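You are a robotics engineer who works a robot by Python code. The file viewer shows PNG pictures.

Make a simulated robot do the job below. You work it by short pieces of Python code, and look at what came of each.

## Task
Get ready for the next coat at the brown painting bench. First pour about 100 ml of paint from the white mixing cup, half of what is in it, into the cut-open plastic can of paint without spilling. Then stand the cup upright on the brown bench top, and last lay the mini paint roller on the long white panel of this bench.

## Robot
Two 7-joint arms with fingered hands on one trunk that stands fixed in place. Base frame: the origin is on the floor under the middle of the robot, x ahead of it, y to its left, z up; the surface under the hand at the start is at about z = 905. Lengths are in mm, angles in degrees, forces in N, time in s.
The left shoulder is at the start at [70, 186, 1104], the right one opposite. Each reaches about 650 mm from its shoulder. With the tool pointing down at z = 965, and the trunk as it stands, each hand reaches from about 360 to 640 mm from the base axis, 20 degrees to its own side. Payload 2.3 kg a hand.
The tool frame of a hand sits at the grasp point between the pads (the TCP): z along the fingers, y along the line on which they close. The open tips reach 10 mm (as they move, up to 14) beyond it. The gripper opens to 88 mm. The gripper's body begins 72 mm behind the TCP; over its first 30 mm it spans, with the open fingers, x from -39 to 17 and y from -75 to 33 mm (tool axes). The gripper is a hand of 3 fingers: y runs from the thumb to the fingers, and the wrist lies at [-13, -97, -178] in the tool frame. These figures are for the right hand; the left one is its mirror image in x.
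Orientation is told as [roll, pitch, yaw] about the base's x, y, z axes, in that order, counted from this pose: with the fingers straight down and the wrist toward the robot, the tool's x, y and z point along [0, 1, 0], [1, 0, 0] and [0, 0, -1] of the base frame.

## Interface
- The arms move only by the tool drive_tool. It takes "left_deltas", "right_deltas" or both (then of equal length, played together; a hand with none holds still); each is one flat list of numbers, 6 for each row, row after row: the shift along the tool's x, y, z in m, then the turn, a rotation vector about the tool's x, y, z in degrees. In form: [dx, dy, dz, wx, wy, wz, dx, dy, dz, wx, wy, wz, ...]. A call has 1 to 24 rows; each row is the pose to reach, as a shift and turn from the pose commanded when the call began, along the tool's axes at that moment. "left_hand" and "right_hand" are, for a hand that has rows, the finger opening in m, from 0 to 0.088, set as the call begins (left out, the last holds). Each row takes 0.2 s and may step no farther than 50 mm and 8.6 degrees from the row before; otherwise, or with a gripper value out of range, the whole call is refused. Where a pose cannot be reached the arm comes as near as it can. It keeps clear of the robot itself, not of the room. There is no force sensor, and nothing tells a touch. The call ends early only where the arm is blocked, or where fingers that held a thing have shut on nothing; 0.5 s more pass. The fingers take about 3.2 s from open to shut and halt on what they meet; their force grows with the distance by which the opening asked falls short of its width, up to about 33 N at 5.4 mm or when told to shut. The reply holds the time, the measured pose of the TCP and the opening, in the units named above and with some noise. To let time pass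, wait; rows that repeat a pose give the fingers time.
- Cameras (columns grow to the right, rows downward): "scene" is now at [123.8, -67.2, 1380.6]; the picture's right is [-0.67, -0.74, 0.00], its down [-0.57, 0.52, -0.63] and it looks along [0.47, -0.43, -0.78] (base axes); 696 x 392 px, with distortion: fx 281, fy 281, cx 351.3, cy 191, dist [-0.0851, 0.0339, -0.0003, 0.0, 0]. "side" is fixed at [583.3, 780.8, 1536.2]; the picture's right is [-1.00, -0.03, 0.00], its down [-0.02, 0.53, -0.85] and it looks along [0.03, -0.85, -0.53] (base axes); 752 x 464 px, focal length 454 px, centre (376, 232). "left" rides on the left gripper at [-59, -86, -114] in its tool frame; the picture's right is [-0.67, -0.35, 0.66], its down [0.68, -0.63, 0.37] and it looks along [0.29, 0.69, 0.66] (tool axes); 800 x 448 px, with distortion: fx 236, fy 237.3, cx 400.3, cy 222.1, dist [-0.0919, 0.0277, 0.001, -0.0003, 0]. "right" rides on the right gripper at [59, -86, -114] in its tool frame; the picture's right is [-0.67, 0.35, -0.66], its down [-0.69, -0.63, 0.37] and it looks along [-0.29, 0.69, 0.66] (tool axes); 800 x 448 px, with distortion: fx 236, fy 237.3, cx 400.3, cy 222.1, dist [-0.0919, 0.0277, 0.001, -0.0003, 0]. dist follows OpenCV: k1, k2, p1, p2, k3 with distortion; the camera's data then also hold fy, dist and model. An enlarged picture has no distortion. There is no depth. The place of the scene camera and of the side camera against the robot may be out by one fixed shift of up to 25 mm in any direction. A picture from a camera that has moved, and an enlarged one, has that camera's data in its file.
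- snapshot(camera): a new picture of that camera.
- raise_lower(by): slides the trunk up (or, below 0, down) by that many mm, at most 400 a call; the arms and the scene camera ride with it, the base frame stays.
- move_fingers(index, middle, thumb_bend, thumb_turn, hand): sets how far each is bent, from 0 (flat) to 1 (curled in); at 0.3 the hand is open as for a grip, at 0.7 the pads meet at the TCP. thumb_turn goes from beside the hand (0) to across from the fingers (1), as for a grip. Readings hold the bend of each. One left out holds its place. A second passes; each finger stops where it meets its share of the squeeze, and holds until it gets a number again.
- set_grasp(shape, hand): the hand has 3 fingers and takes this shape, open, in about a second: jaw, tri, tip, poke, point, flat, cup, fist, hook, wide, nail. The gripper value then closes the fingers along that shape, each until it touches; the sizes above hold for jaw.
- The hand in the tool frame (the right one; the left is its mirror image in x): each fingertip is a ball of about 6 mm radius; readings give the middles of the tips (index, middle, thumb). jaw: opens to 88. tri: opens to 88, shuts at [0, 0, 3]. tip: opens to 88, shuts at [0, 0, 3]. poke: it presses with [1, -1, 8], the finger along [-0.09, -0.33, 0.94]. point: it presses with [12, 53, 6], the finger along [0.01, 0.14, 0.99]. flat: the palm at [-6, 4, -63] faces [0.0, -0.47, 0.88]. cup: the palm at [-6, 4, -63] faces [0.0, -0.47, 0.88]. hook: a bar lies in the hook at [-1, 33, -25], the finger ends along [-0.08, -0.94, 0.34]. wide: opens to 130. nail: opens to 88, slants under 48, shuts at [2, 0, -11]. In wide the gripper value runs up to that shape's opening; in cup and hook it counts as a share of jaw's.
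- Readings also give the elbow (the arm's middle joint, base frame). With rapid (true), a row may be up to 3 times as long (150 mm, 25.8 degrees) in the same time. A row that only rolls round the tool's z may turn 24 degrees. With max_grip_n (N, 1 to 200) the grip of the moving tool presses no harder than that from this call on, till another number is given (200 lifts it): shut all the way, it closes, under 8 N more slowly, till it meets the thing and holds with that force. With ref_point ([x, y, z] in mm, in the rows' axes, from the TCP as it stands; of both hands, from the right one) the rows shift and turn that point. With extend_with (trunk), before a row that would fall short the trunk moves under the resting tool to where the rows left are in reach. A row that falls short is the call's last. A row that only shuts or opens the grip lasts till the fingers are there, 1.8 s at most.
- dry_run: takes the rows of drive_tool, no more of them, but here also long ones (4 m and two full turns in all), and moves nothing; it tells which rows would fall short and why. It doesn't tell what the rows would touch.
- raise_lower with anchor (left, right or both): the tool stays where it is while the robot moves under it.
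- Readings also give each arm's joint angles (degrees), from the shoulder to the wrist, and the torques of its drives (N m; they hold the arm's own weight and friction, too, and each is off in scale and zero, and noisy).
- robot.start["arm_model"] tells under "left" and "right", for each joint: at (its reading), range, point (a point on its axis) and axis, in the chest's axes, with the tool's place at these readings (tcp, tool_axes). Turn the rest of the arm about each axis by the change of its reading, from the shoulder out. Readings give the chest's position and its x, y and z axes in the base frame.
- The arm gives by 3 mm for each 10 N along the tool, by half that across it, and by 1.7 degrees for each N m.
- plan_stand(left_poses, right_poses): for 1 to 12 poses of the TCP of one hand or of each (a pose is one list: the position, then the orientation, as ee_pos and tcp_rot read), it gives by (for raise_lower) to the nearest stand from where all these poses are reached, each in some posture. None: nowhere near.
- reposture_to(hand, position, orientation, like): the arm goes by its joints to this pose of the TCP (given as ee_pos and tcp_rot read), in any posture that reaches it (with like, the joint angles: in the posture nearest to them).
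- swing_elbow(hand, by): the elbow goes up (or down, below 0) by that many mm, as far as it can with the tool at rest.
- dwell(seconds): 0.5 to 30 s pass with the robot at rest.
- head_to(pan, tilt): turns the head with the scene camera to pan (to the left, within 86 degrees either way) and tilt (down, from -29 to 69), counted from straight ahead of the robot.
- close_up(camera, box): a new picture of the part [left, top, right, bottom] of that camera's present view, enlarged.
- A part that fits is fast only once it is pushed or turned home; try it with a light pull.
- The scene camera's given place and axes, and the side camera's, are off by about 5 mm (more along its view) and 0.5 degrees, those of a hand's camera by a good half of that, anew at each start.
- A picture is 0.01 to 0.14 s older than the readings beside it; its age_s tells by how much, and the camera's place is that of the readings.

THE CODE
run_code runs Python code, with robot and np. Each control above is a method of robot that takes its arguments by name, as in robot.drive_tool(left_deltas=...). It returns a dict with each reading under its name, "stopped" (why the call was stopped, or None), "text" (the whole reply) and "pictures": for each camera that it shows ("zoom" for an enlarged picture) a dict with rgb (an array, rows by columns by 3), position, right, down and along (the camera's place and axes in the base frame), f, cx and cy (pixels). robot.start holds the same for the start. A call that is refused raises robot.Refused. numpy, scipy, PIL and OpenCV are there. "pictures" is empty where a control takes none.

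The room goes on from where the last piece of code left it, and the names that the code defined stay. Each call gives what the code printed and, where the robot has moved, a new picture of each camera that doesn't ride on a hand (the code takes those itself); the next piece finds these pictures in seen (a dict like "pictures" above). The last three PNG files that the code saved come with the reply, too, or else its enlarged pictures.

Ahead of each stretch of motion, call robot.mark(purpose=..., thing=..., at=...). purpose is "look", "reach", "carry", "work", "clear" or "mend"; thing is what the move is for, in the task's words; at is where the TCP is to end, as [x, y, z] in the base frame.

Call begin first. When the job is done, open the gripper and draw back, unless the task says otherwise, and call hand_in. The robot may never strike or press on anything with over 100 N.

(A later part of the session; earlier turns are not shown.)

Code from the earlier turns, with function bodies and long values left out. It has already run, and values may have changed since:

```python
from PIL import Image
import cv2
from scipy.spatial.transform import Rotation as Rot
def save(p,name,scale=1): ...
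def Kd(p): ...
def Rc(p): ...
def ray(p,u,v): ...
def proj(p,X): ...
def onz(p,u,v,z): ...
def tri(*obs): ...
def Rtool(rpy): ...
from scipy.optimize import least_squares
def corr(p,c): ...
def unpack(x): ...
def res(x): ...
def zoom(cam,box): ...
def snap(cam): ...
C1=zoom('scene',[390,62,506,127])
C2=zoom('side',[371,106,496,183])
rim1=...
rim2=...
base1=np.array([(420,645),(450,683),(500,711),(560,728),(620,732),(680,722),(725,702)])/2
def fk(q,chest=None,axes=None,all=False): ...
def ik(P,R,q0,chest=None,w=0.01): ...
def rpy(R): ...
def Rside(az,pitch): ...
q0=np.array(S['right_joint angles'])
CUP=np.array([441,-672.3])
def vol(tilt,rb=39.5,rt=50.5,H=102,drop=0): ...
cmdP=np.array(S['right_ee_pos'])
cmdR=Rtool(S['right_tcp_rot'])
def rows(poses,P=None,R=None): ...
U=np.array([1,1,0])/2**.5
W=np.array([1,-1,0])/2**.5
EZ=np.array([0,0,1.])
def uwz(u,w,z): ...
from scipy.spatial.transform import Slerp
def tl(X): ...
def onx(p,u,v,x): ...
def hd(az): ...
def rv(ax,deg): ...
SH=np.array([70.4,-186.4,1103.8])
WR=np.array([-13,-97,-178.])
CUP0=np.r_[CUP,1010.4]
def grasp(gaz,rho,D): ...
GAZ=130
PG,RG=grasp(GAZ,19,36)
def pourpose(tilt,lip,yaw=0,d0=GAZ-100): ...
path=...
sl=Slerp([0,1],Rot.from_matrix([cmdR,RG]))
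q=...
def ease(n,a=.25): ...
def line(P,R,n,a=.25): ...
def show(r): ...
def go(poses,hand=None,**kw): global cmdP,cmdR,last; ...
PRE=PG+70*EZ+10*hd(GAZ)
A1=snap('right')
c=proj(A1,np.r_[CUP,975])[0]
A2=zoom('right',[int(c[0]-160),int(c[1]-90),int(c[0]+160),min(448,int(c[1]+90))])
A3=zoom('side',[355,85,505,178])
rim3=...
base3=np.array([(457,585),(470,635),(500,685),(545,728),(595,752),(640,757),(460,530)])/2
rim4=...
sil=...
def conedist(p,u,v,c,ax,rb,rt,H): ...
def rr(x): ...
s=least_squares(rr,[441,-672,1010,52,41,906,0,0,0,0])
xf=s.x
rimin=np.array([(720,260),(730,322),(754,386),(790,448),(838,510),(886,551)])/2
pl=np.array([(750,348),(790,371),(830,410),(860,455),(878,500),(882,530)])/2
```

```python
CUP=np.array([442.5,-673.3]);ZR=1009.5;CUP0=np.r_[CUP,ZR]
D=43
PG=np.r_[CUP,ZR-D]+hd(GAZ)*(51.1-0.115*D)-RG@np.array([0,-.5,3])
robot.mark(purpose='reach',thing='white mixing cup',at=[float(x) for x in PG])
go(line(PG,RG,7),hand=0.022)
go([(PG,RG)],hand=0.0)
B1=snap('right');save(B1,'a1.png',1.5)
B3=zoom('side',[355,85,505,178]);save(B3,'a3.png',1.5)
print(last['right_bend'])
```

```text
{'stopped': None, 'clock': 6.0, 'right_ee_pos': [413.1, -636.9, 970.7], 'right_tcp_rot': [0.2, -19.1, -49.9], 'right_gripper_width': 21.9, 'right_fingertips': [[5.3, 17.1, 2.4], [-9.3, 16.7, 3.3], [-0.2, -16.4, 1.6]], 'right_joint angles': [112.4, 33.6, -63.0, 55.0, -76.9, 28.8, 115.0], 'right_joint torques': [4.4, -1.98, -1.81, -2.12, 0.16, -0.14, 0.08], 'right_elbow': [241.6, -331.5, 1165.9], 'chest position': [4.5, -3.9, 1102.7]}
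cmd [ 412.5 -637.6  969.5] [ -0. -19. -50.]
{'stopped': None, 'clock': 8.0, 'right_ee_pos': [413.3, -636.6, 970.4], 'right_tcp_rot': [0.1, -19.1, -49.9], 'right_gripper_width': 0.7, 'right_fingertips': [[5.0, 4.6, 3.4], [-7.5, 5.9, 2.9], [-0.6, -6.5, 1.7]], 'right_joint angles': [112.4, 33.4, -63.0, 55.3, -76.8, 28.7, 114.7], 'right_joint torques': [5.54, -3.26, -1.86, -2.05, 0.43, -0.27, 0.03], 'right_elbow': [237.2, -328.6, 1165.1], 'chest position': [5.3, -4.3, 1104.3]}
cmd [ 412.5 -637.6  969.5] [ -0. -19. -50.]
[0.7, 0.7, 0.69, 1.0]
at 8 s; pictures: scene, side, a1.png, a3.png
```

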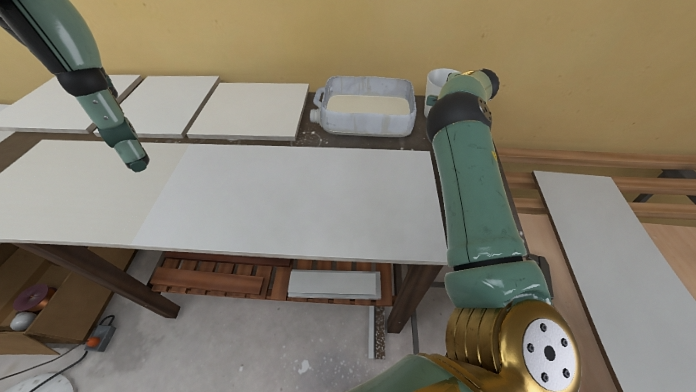

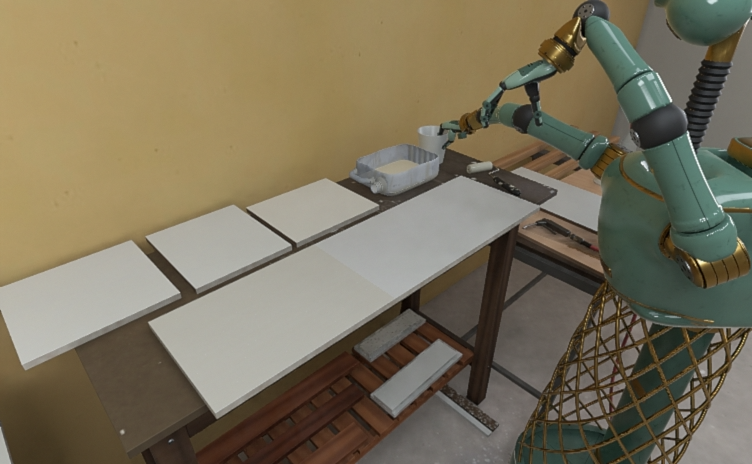

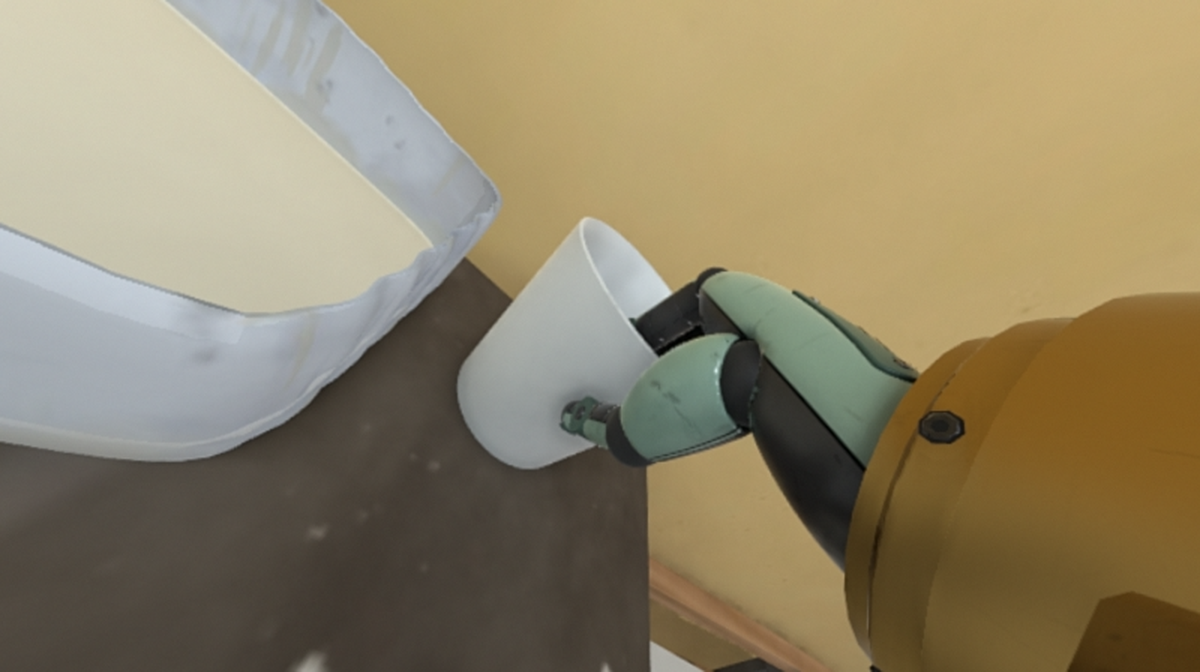

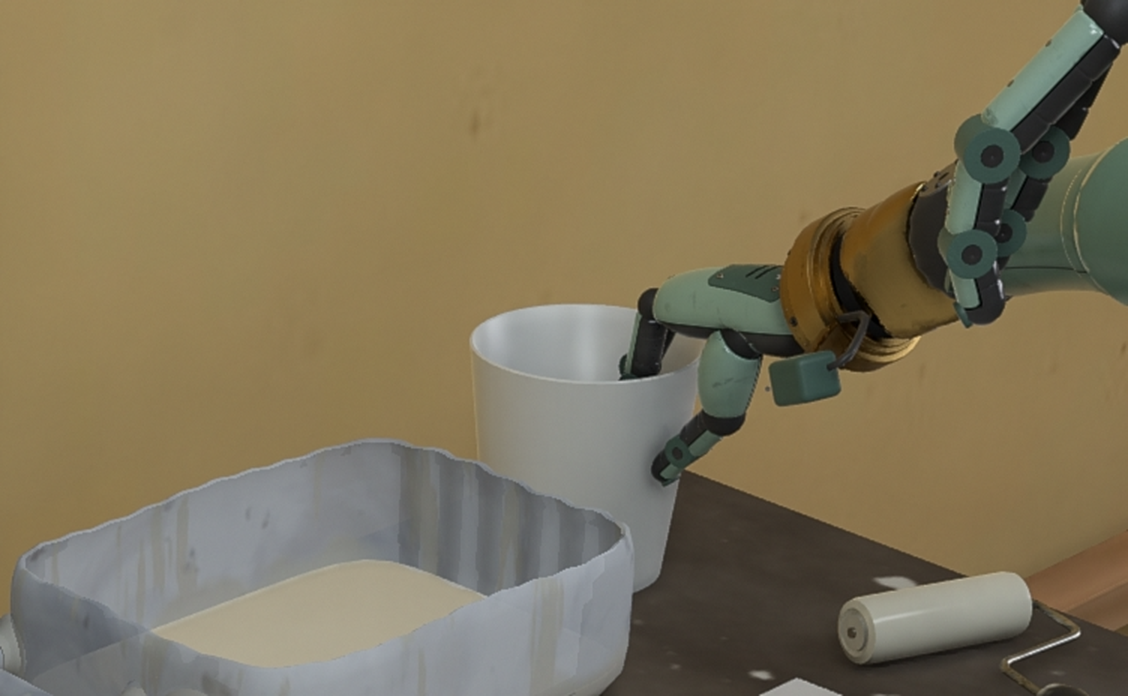

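```python
BOXR=[240,135,560,315]
B2=zoom('right',BOXR)
robot.mark(purpose='carry',thing='white mixing cup',at=[470.,-548.,1072.])
go(line(PG+[0,0,25],RG,5))
B4=zoom('right',BOXR);save(B2,'a1.png',1.5);save(B4,'a2.png',1.5)
B5=zoom('side',[355,85,505,178]);save(B5,'a3.png',1.5)
```

```text
{'stopped': None, 'clock': 9.2, 'right_ee_pos': [411.5, -636.8, 994.6], 'right_tcp_rot': [0.2, -18.8, -49.8], 'right_gripper_width': 0.0, 'right_fingertips': [[5.0, 4.6, 3.4], [-8.7, 5.5, 2.8], [-0.6, -6.5, 1.7]], 'right_joint angles': [115.6, 32.0, -67.3, 55.4, -82.1, 31.5, 120.7], 'right_joint torques': [5.98, -3.89, -2.47, -2.37, 0.5, -0.48, 0.05], 'right_elbow': [239.2, -323.4, 1175.1], 'chest position': [5.7, -4.8, 1104.3]}
cmd [ 412.5 -637.6  994.5] [ -0. -19. -50.]
at 9 s; pictures: scene, side, a1.png, a2.png, a3.png
```

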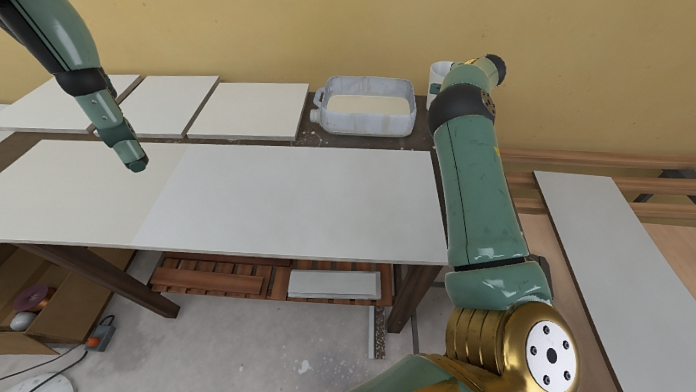

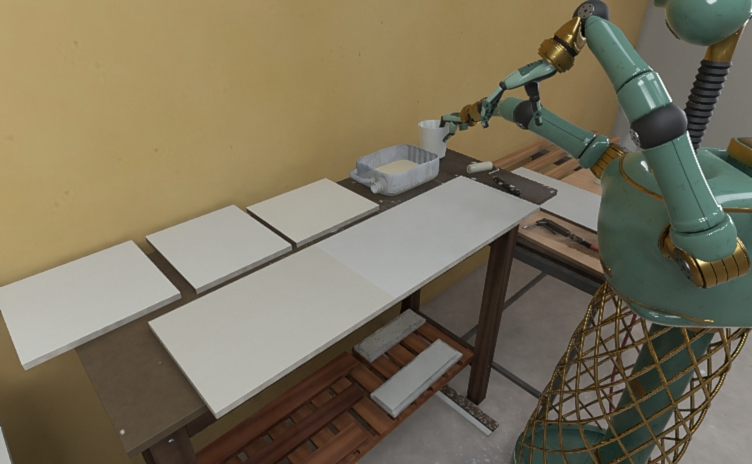

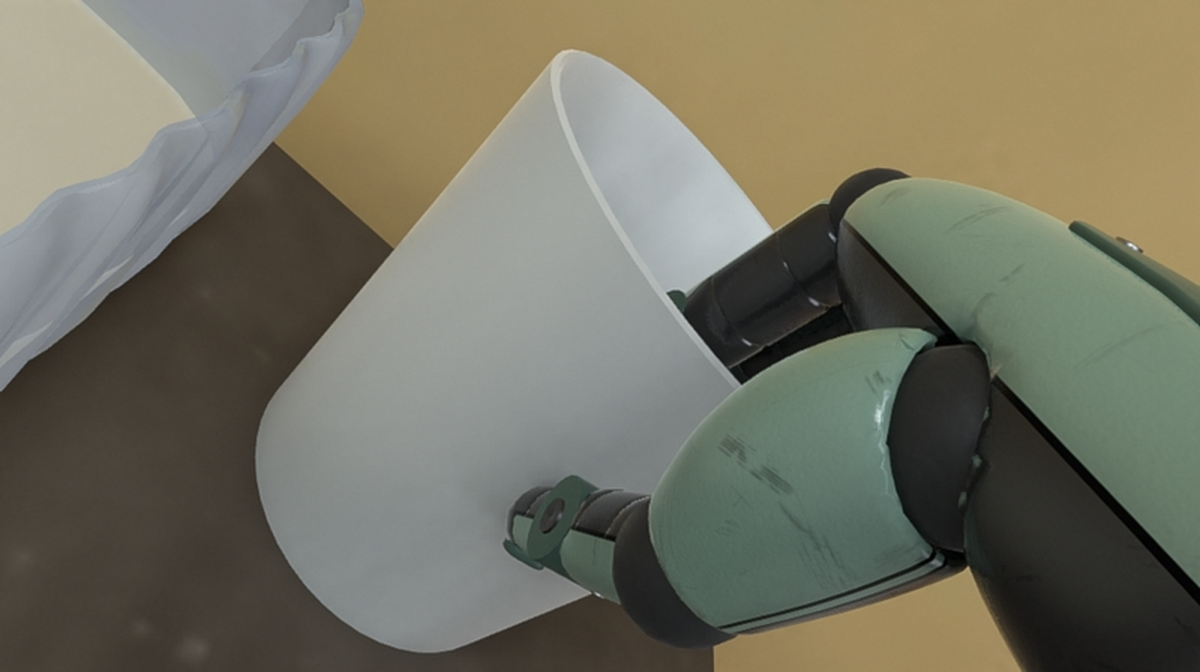

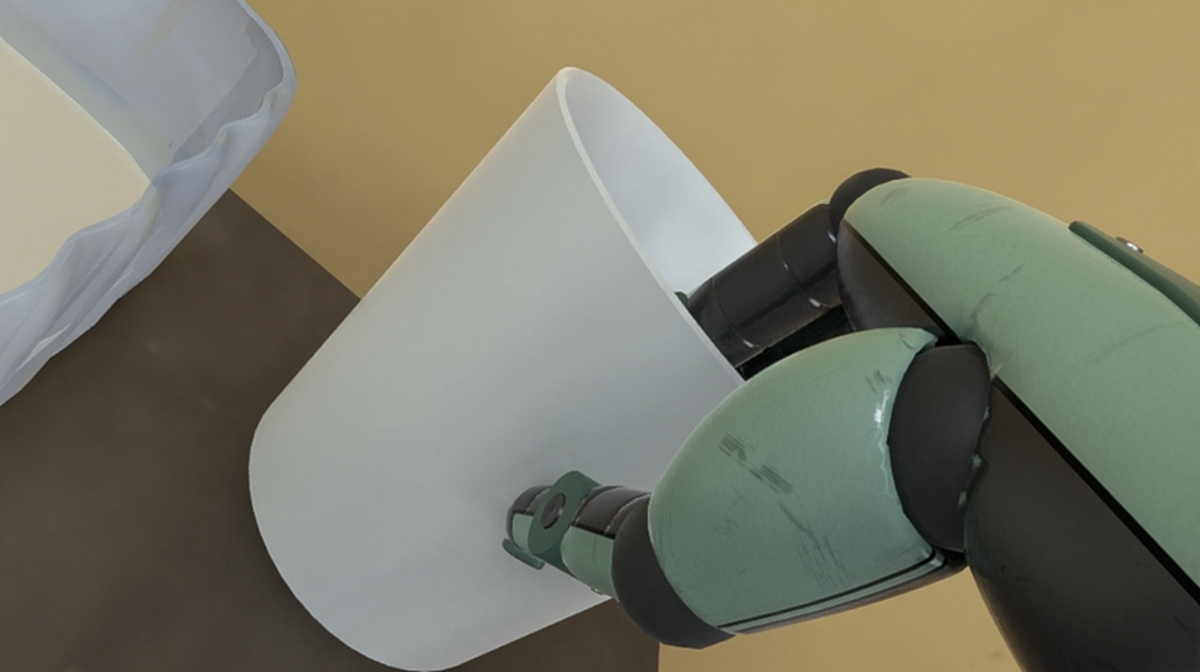

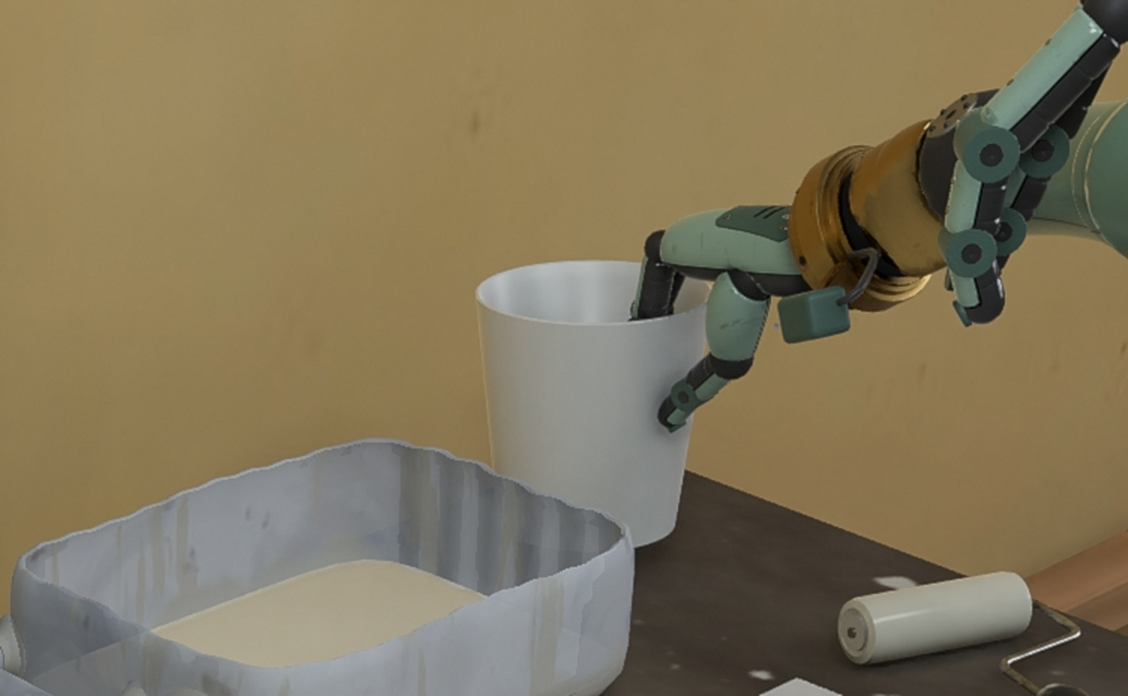

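```python
RT,RB,HC=52.2,40.3,104.5
def sdf(Y,top,ax):
    d=Y-top;h=d@ax;rho=np.linalg.norm(d-h[:,None]*ax,axis=1)
    return np.maximum.reduce([(rho-(RT+(RT-RB)*h/HC))*.993,h,-HC-h])
def silres(o,r,top,ax):
    t0=(top-50*ax-o)@r;t=np.linspace(t0-90,t0+90,91)
    for w in (2,.05):
        i=np.argmin(sdf(o+t[:,None]*r,top,ax));t=np.linspace(t[i]-w,t[i]+w,81)
    return sdf(o+t[:,None]*r,top,ax).min()
def circ(top,ax,r,n=720):
    a=np.cross(ax,[.3,.9,.1]);a/=np.linalg.norm(a);b=np.cross(ax,a);t=np.linspace(0,2*np.pi,n)
    return top+r*(np.cos(t)[:,None]*a+np.sin(t)[:,None]*b)
def fitcup(sils,rims,top,ax):
    rs=[ray(p,u,v) for p,pts in sils for u,v in pts]
    a=np.cross(ax,[.3,.9,.1]);a/=np.linalg.norm(a);b=np.cross(ax,a)
    def un(x):
        n=ax+(a*(x[3]-100)+b*(x[4]-100))/57;return top+x[:3]-100,n/np.linalg.norm(n)
    def f(x):
        T,A=un(x);r=[silres(o,d,T,A) for o,d in rs]
        for p,pts in rims:
            c=proj(p,circ(T,A,RT)).astype(np.float32);k=np.linalg.norm(T-p['position'])/p['f']
            r+=[cv2.pointPolygonTest(c,(float(u),float(v)),True)*k for u,v in pts]
        return np.array(r)
    s=least_squares(f,np.full(5,100.),diff_step=1e-3,loss='soft_l1',f_scale=.5);T,A=un(s.x)
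    print('top',T,'tilt %.1f az %.1f rms %.2f'%(np.degrees(np.arccos(A[2])),np.degrees(np.arctan2(A[1],A[0])),s.fun.std()));return T,A
T0,A0=fitcup([(B2,np.array([(520,100),(460,172),(395,247),(340,313),(285,382),(256,450),(268,525),(310,593),(370,638),(425,653),(500,631),(570,604)])/1.5)],[(B2,np.array([(570,50),(620,72),(680,122),(740,188),(551,85),(570,148),(610,225),(660,298),(710,360)])/1.5)],CUP0,EZ)
T1,A1_=fitcup([(B4,np.array([(520,116),(440,208),(361,299),(310,360),(272,404),(249,465),(262,535),(305,607),(365,656),(425,670),(500,647),(580,614)])/1.5)],[(B4,np.array([(570,67),(620,93),(680,150),(740,221),(557,95),(575,153),(615,227),(665,298),(720,364)])/1.5)],CUP0+[0,0,25],EZ)
fitcup([(B5,np.array([(479,325),(486,400),(492,460),(690,445),(684,480),(677,522),(660,541)])/1.5)],[(B5,np.array([(475,294),(495,275),(540,263),(590,260),(635,262),(495,313),(540,323),(590,325),(650,321),(695,310)])/1.5)],CUP0+[0,0,25],EZ)
Pm=np.array(last['right_ee_pos']);Rm=Rtool(last['right_tcp_rot'])
cupT=Rm.T@(T1-Pm);cupA=Rm.T@A1_
def lipof(T,A,r=RT):
    d=-EZ+A*A[2];d/=np.linalg.norm(d);return T+r*d
def Rp(tilt,yaw): return rv(EZ,yaw)@rv(np.cross(EZ,hd(GAZ-100)),tilt)@RG
def atlip(R,lip): return lip-lipof(R@cupT,R@cupA),R
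CANRIM=np.array([uwz(u,w,976) for u in np.linspace(-82,138,45) for w in (686,842)]+[uwz(u,w,976) for w in np.linspace(686,842,32) for u in (-82,138)])
def clear(P,R): return sdf(np.r_[CANRIM,CANRIM-[0,0,20],CANRIM-[0,0,40]],P+R@cupT,R@cupA).min()
Pe,Re=atlip(Rp(46,20),uwz(20,760,1052))
def bez(pts,t):
    pts=[np.array(p,float) for p in pts]
    while len(pts)>1: pts=[a+(b-a)*t for a,b in zip(pts,pts[1:])]
    return pts[0]
def sm(t,a,b): x=np.clip((t-a)/(b-a),0,1);return x*x*(3-2*x)
carry=[(bez([cmdP,cmdP+[0,0,85],(cmdP+Pe)/2*[1,1,0]+[0,0,1085],Pe],t),Rp(46*sm(i/23,.2,1),20*sm(i/23,.1,.9))) for i,t in enumerate(ease(24))]
for P,R in carry: print(P,rpy(R),round(clear(P,R)),round(np.linalg.norm(P+R@WR-SH)))
print(robot.dry_run(right_deltas=rows(carry))['text'])
```

```text
top [ 440.7 -668.2 1008.8] tilt 0.4 az -101.2 rms 0.20
top [ 440.1 -672.  1032. ] tilt 3.2 az -68.3 rms 0.21
top [ 440.8 -672.3 1032.9] tilt 3.8 az -53.6 rms 0.32
[ 412.5 -637.6  995.7] [ -0. -19. -50.] 35 419
[ 412.5 -637.5  999.1] [ -0. -19. -50.] 35 419
[ 412.7 -637.3 1004.7] [ -0. -19. -50.] 36 419
[ 413.  -636.8 1012.1] [  0.  -19.  -49.9] 36 420
[ 413.6 -635.8 1020.9] [  0.  -19.  -49.5] 35 421
[ 414.8 -633.9 1030.6] [ -0.1 -19.  -48.8] 33 422
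[ 416.5 -631.2 1040. ] [ -0.8 -18.9 -47.6] 31 423
[ 418.7 -627.8 1048.2] [ -2.2 -18.6 -46. ] 29 423
[ 421.2 -623.9 1055.1] [ -4.3 -18.2 -44.1] 27 424
[ 424.1 -619.3 1061. ] [ -6.9 -17.7 -41.8] 25 424
[ 427.4 -614.2 1065.8] [ -9.9 -17.1 -39.4] 23 424
[ 430.9 -608.7 1069.5] [-13.2 -16.3 -36.8] 21 424
[ 434.7 -602.7 1072.4] [-16.7 -15.4 -34.2] 19 423
[ 438.8 -596.3 1074.3] [-20.4 -14.5 -31.7] 17 421
[ 443.1 -589.6 1075.5] [-24.1 -13.4 -29.2] 15 419
[ 447.5 -582.6 1075.9] [-27.7 -12.3 -26.9] 15 417
[ 452.1 -575.4 1075.5] [-31.2 -11.2 -24.9] 16 414
[ 456.8 -568.  1074.6] [-34.5 -10.1 -23.1] 17 412
[ 461.3 -561.1 1073.1] [-37.5  -9.1 -21.7] 18 409
[ 464.9 -555.4 1071.7] [-40.2  -8.1 -20.6] 20 408
[ 467.8 -550.9 1070.3] [-42.4  -7.3 -19.9] 21 407
[ 469.8 -547.7 1069.2] [-44.   -6.7 -19.7] 21 406
[ 471.  -545.8 1068.6] [-45.1  -6.3 -19.5] 21 406
[ 471.4 -545.1 1068.3] [-45.4  -6.2 -19.5] 21 406
every row is in reach
right fingertips at the last pose, as now bent (base frame): [[476.0, -544.0, 1064.0], [473.0, -553.0, 1074.0], [465.0, -543.0, 1067.0]]
at 9 s; pictures: scene, side
```

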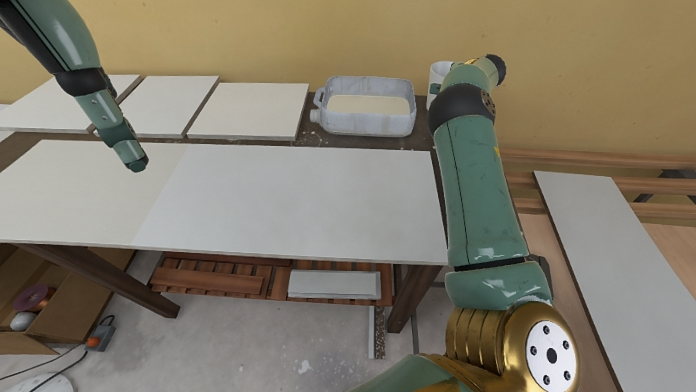

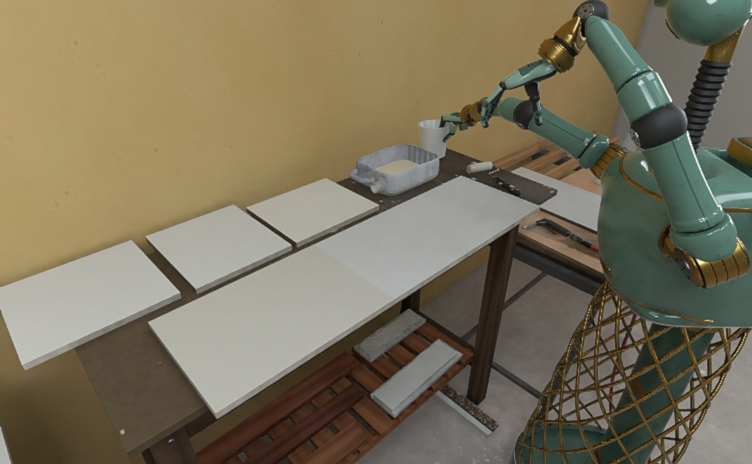

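```python
robot.mark(purpose='carry',thing='white mixing cup',at=[float(x) for x in Pe])
go(carry)
E1=zoom('right',BOXR);save(E1,'a1.png',1.5)
BOXS2=[315,100,480,202]
E2=zoom('side',BOXS2);save(E2,'a2.png',2)
E3=zoom('scene',[300,40,480,141]);save(E3,'a3.png',1.5)
```

```text
{'stopped': None, 'clock': 14.3, 'right_ee_pos': [471.4, -541.7, 1068.2], 'right_tcp_rot': [-45.4, -6.3, -19.4], 'right_gripper_width': 0.0, 'right_fingertips': [[5.0, 2.3, 2.5], [-8.3, 5.7, 2.9], [0.3, -6.2, 0.8]], 'right_joint angles': [108.7, 0.3, -84.6, 64.3, -102.2, 32.6, 118.0], 'right_joint torques': [7.41, -1.3, -3.93, -1.62, 0.05, -1.06, 0.04], 'right_elbow': [288.4, -213.1, 1177.2], 'chest position': [6.7, -3.4, 1105.4]}
cmd [ 471.4 -545.1 1068.3] [-45.4  -6.2 -19.5]
at 16 s; pictures: scene, side, a1.png, a2.png, a3.png
```

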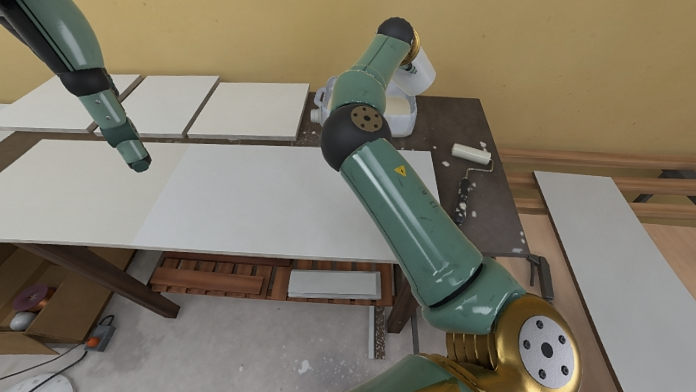

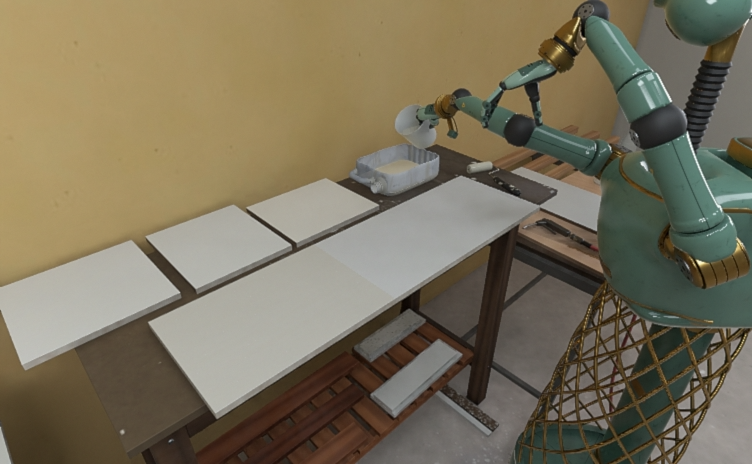

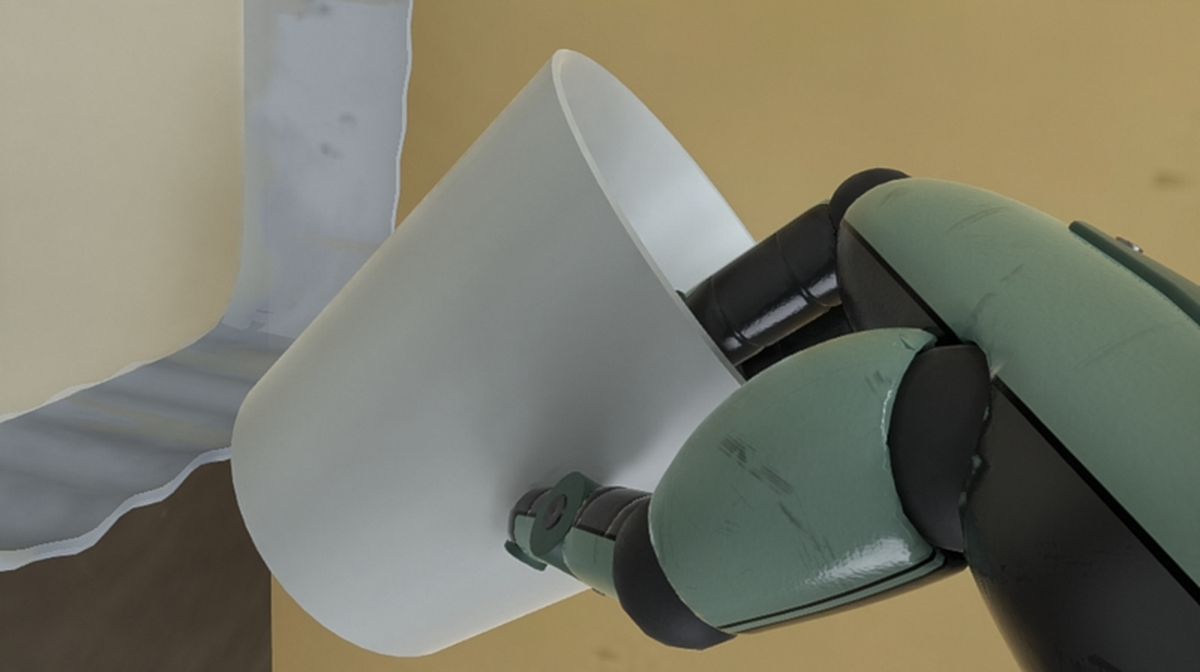

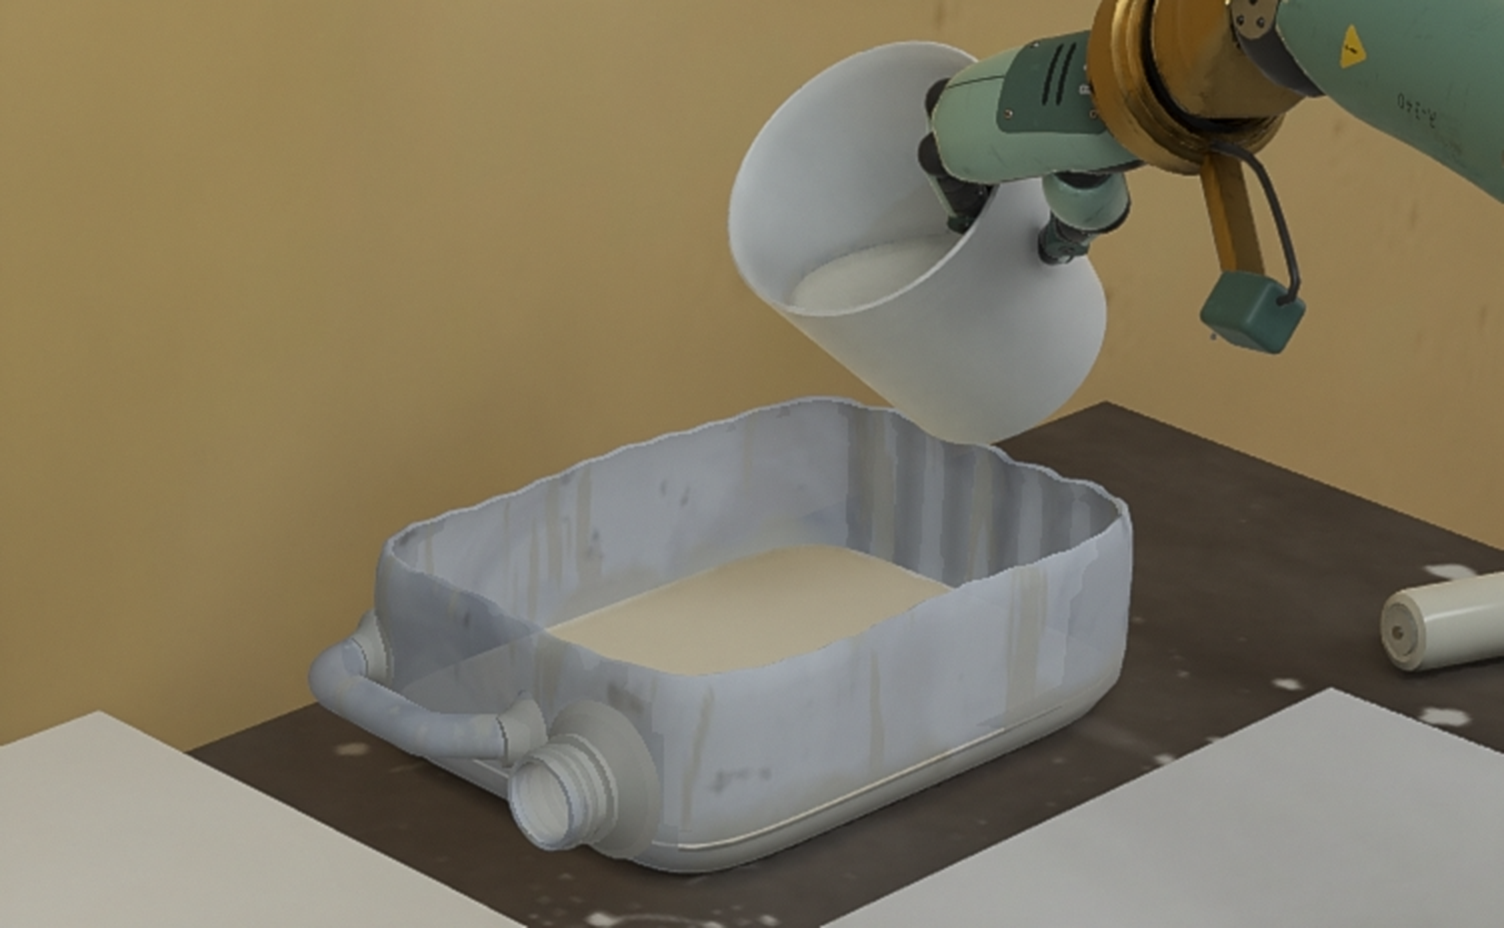

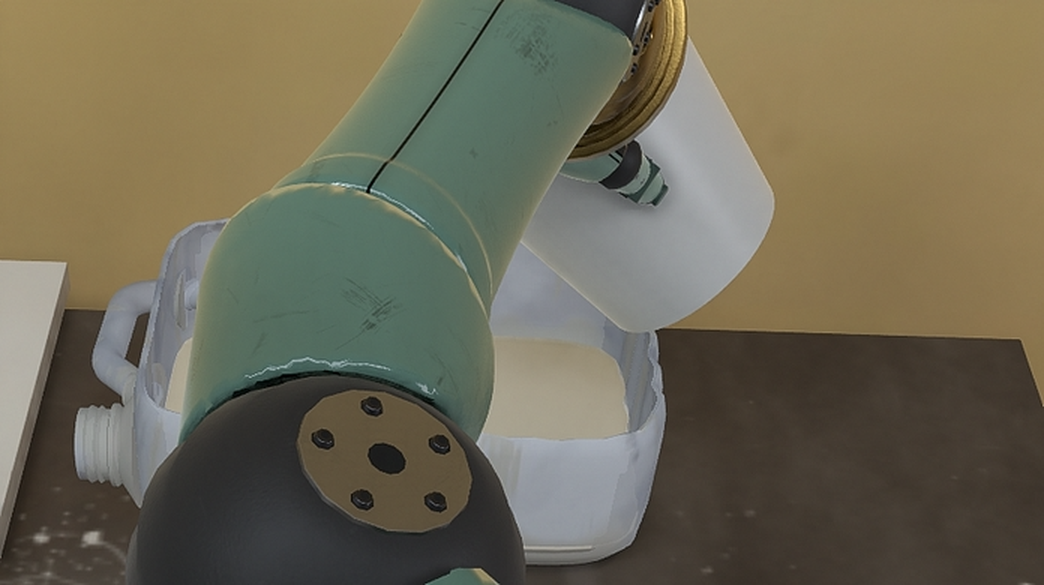

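```python
Pm=np.array(last['right_ee_pos']);Rm=Rtool(last['right_tcp_rot'])
T2,A2_=fitcup([(E1,np.array([(520,95),(460,160),(396,227),(330,301),(255,385),(231,450),(243,522),(283,594),(345,642),(405,657),(490,631),(570,598)])/1.5)],[(E1,np.array([(565,49),(610,74),(670,133),(730,207),(552,80),(572,143),(612,221),(662,294),(720,363)])/1.5)],Pm+Rm@cupT,Rm@cupA)
T2s,A2s=fitcup([(E2,np.array([(800,329),(850,371),(900,412),(965,443),(1020,433),(1070,395),(1100,345),(1105,300),(1093,268)])/2)],[(E2,np.array([(965,52),(920,41),(870,48),(820,73),(770,121),(738,175),(728,222),(737,268),(765,302),(815,317),(870,309),(920,283),(965,238)])/2)],T2,A2_)
RTI,RBI,HI=50.0,38.3,102.
def V(tilt,drop): return vol(tilt,RBI,RTI,HI,drop)
def level(p,pts,T,A):
    out=[]
    for u,v in pts:
        o,r=ray(p,u,v);t0=(T-o)@r;t=np.linspace(t0-80,t0+140,4401);Y=o+t[:,None]*r
        d=Y-T;h=d@A;rho=np.linalg.norm(d-h[:,None]*A,axis=1)
        ins=(rho<RTI+(RTI-RBI)*h/HI)&(h<0)&(h>-HI)
        out.append(lipof(T,A,RTI)[2]-Y[np.where(ins)[0][-1]][2])
    tilt=np.degrees(np.arccos(A[2]));print('drop',np.array(out),'vol',V(tilt,np.mean(out)));return np.mean(out)
level(E2,np.array([(805,276),(830,260),(865,247),(900,239),(940,234)])/2,T2s,A2s)
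print('lip',lipof(T2,A2_)@U,lipof(T2,A2_)@W,lipof(T2,A2_)[2])
print([(t,round(V(t,0)),round(V(t,-1)),round(V(t,-3))) for t in range(52,72,1)])
E1b=zoom('right',BOXR)
g=lambda p:cv2.cvtColor(np.asarray(p['rgb']).astype(np.uint8),cv2.COLOR_RGB2GRAY)
Image.fromarray(np.dstack([g(E1),g(E1b),g(E1b)])).resize((1200,672)).save('a1.png')
```

```text
top [ 524.5 -545.2 1089. ] tilt 43.8 az 45.8 rms 0.34
top [ 525.7 -554.9 1085. ] tilt 44.3 az 44.9 rms 0.31
drop [11.8 10.9 10.4 10.1  9.9] vol 211.6604042427595
lip 23.002607425759802 755.8580720796595 1052.8278967328947
[(52, 220, 230, 249), (53, 210, 219, 237), (54, 199, 208, 227), (55, 188, 197, 216), (56, 178, 187, 205), (57, 168, 177, 194), (58, 158, 167, 184), (59, 148, 157, 174), (60, 139, 147, 164), (61, 130, 138, 155), (62, 121, 129, 145), (63, 112, 120, 136), (64, 104, 112, 127), (65, 96, 103, 118), (66, 88, 95, 110), (67, 80, 87, 102), (68, 73, 80, 94), (69, 66, 73, 86), (70, 59, 65, 79), (71, 53, 59, 72)]
at 20 s; pictures: a1.png
```

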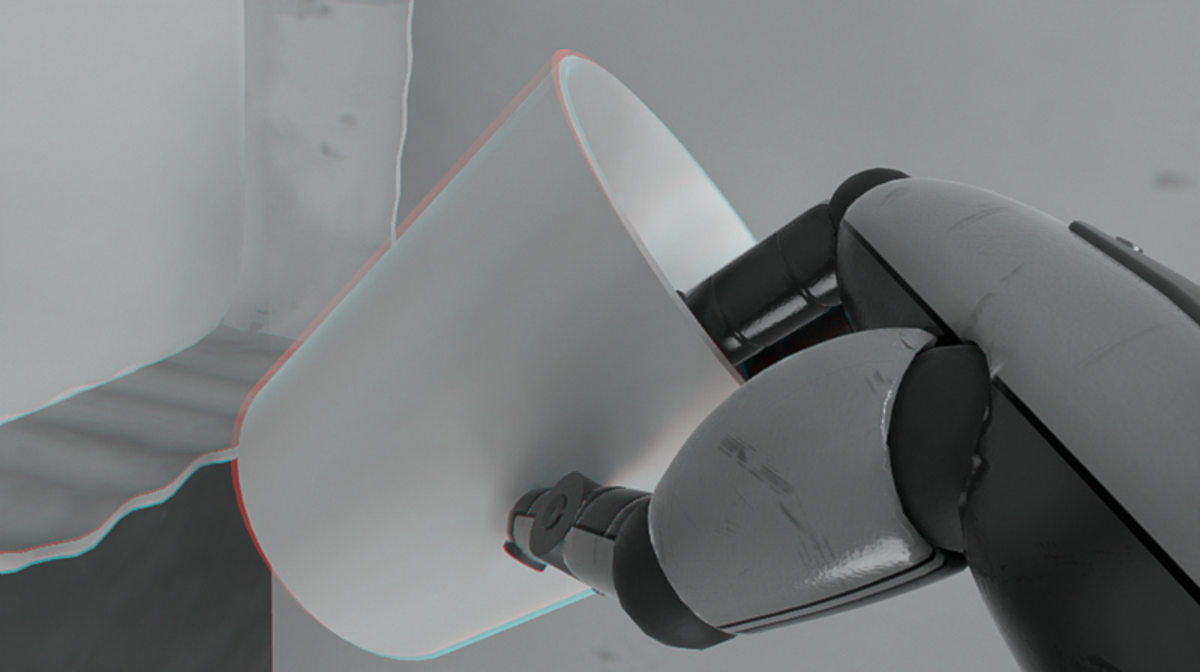

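```python
cupT=Rm.T@(T2-Pm);cupA=Rm.T@A2_
lipA=lipof(cmdP+cmdR@cupT,cmdR@cupA);lipB=uwz(23,760,1024)
pour=[atlip(Rp(46+19.5*t,20),lipA+(lipB-lipA)*t) for t in ease(20,.3)]
cl=min(clear(P,R) for P,R in pour);print(cl);assert cl>12
robot.mark(purpose='work',thing='paint from the white mixing cup into the cut-open plastic can',at=[float(x) for x in pour[-1][0]])
go(pour)
F0=zoom('side',BOXS2)
r=robot.dwell(seconds=2);show(r);last=r
F1=zoom('right',BOXR);F2=zoom('side',BOXS2)
save(F0,'a0.png',1.5);save(F1,'a1.png',1.5);save(F2,'a2.png',2)
```

```text
10.623913294225972
Traceback (most recent call last):
  File "code22", line 4, in <module>
    cl=min(clear(P,R) for P,R in pour);print(cl);assert cl>12
                                                        ^^^^^
AssertionError
at 20 s; pictures: none, as the robot has not moved
```

```python
lipB=uwz(26,760,1029)
pour=[atlip(Rp(46+19.5*t,20),lipA+(lipB-lipA)*t) for t in ease(20,.3)]
cl=min(clear(P,R) for P,R in pour);print(cl);assert cl>12
robot.mark(purpose='work',thing='paint from the white mixing cup into the cut-open plastic can',at=[float(x) for x in pour[-1][0]])
go(pour)
F0=zoom('side',BOXS2)
r=robot.dwell(seconds=2);show(r);last=r
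F1=zoom('right',BOXR);F2=zoom('side',BOXS2)
save(F0,'a0.png',1.5);save(F1,'a1.png',1.5);save(F2,'a2.png',2)
```

```text
15.419299457094723
{'stopped': None, 'clock': 24.9, 'right_ee_pos': [482.1, -535.1, 1068.1], 'right_tcp_rot': [-63.7, 0.8, -18.5], 'right_gripper_width': 0.0, 'right_fingertips': [[5.0, 2.3, 2.5], [-9.7, 5.7, 2.2], [0.6, -6.0, 2.1]], 'right_joint angles': [95.6, -3.4, -96.7, 59.0, -113.5, 32.3, 129.9], 'right_joint torques': [7.96, -0.28, -3.86, 0.35, -0.2, -1.12, -0.03], 'right_elbow': [298.4, -195.1, 1128.7], 'chest position': [6.9, -3.2, 1105.4]}
cmd [ 483.3 -536.3 1066.6] [-63.7   0.8 -18.6]
{'stopped': None, 'clock': 27.1, 'right_ee_pos': [482.0, -535.0, 1068.2], 'right_tcp_rot': [-63.6, 0.8, -18.6], 'right_gripper_width': 0.2, 'right_fingertips': [[5.0, 2.3, 2.5], [-8.6, 4.9, 0.4], [0.5, -6.0, 2.3]], 'right_joint angles': [95.6, -3.4, -96.7, 59.0, -113.5, 32.3, 130.0], 'right_joint torques': [7.53, -0.31, -3.89, -0.03, -0.25, -1.03, 0.03], 'right_elbow': [298.4, -195.1, 1128.7], 'chest position': [6.8, -3.0, 1105.4]}
at 27 s; pictures: scene, side, a0.png, a1.png, a2.png
```

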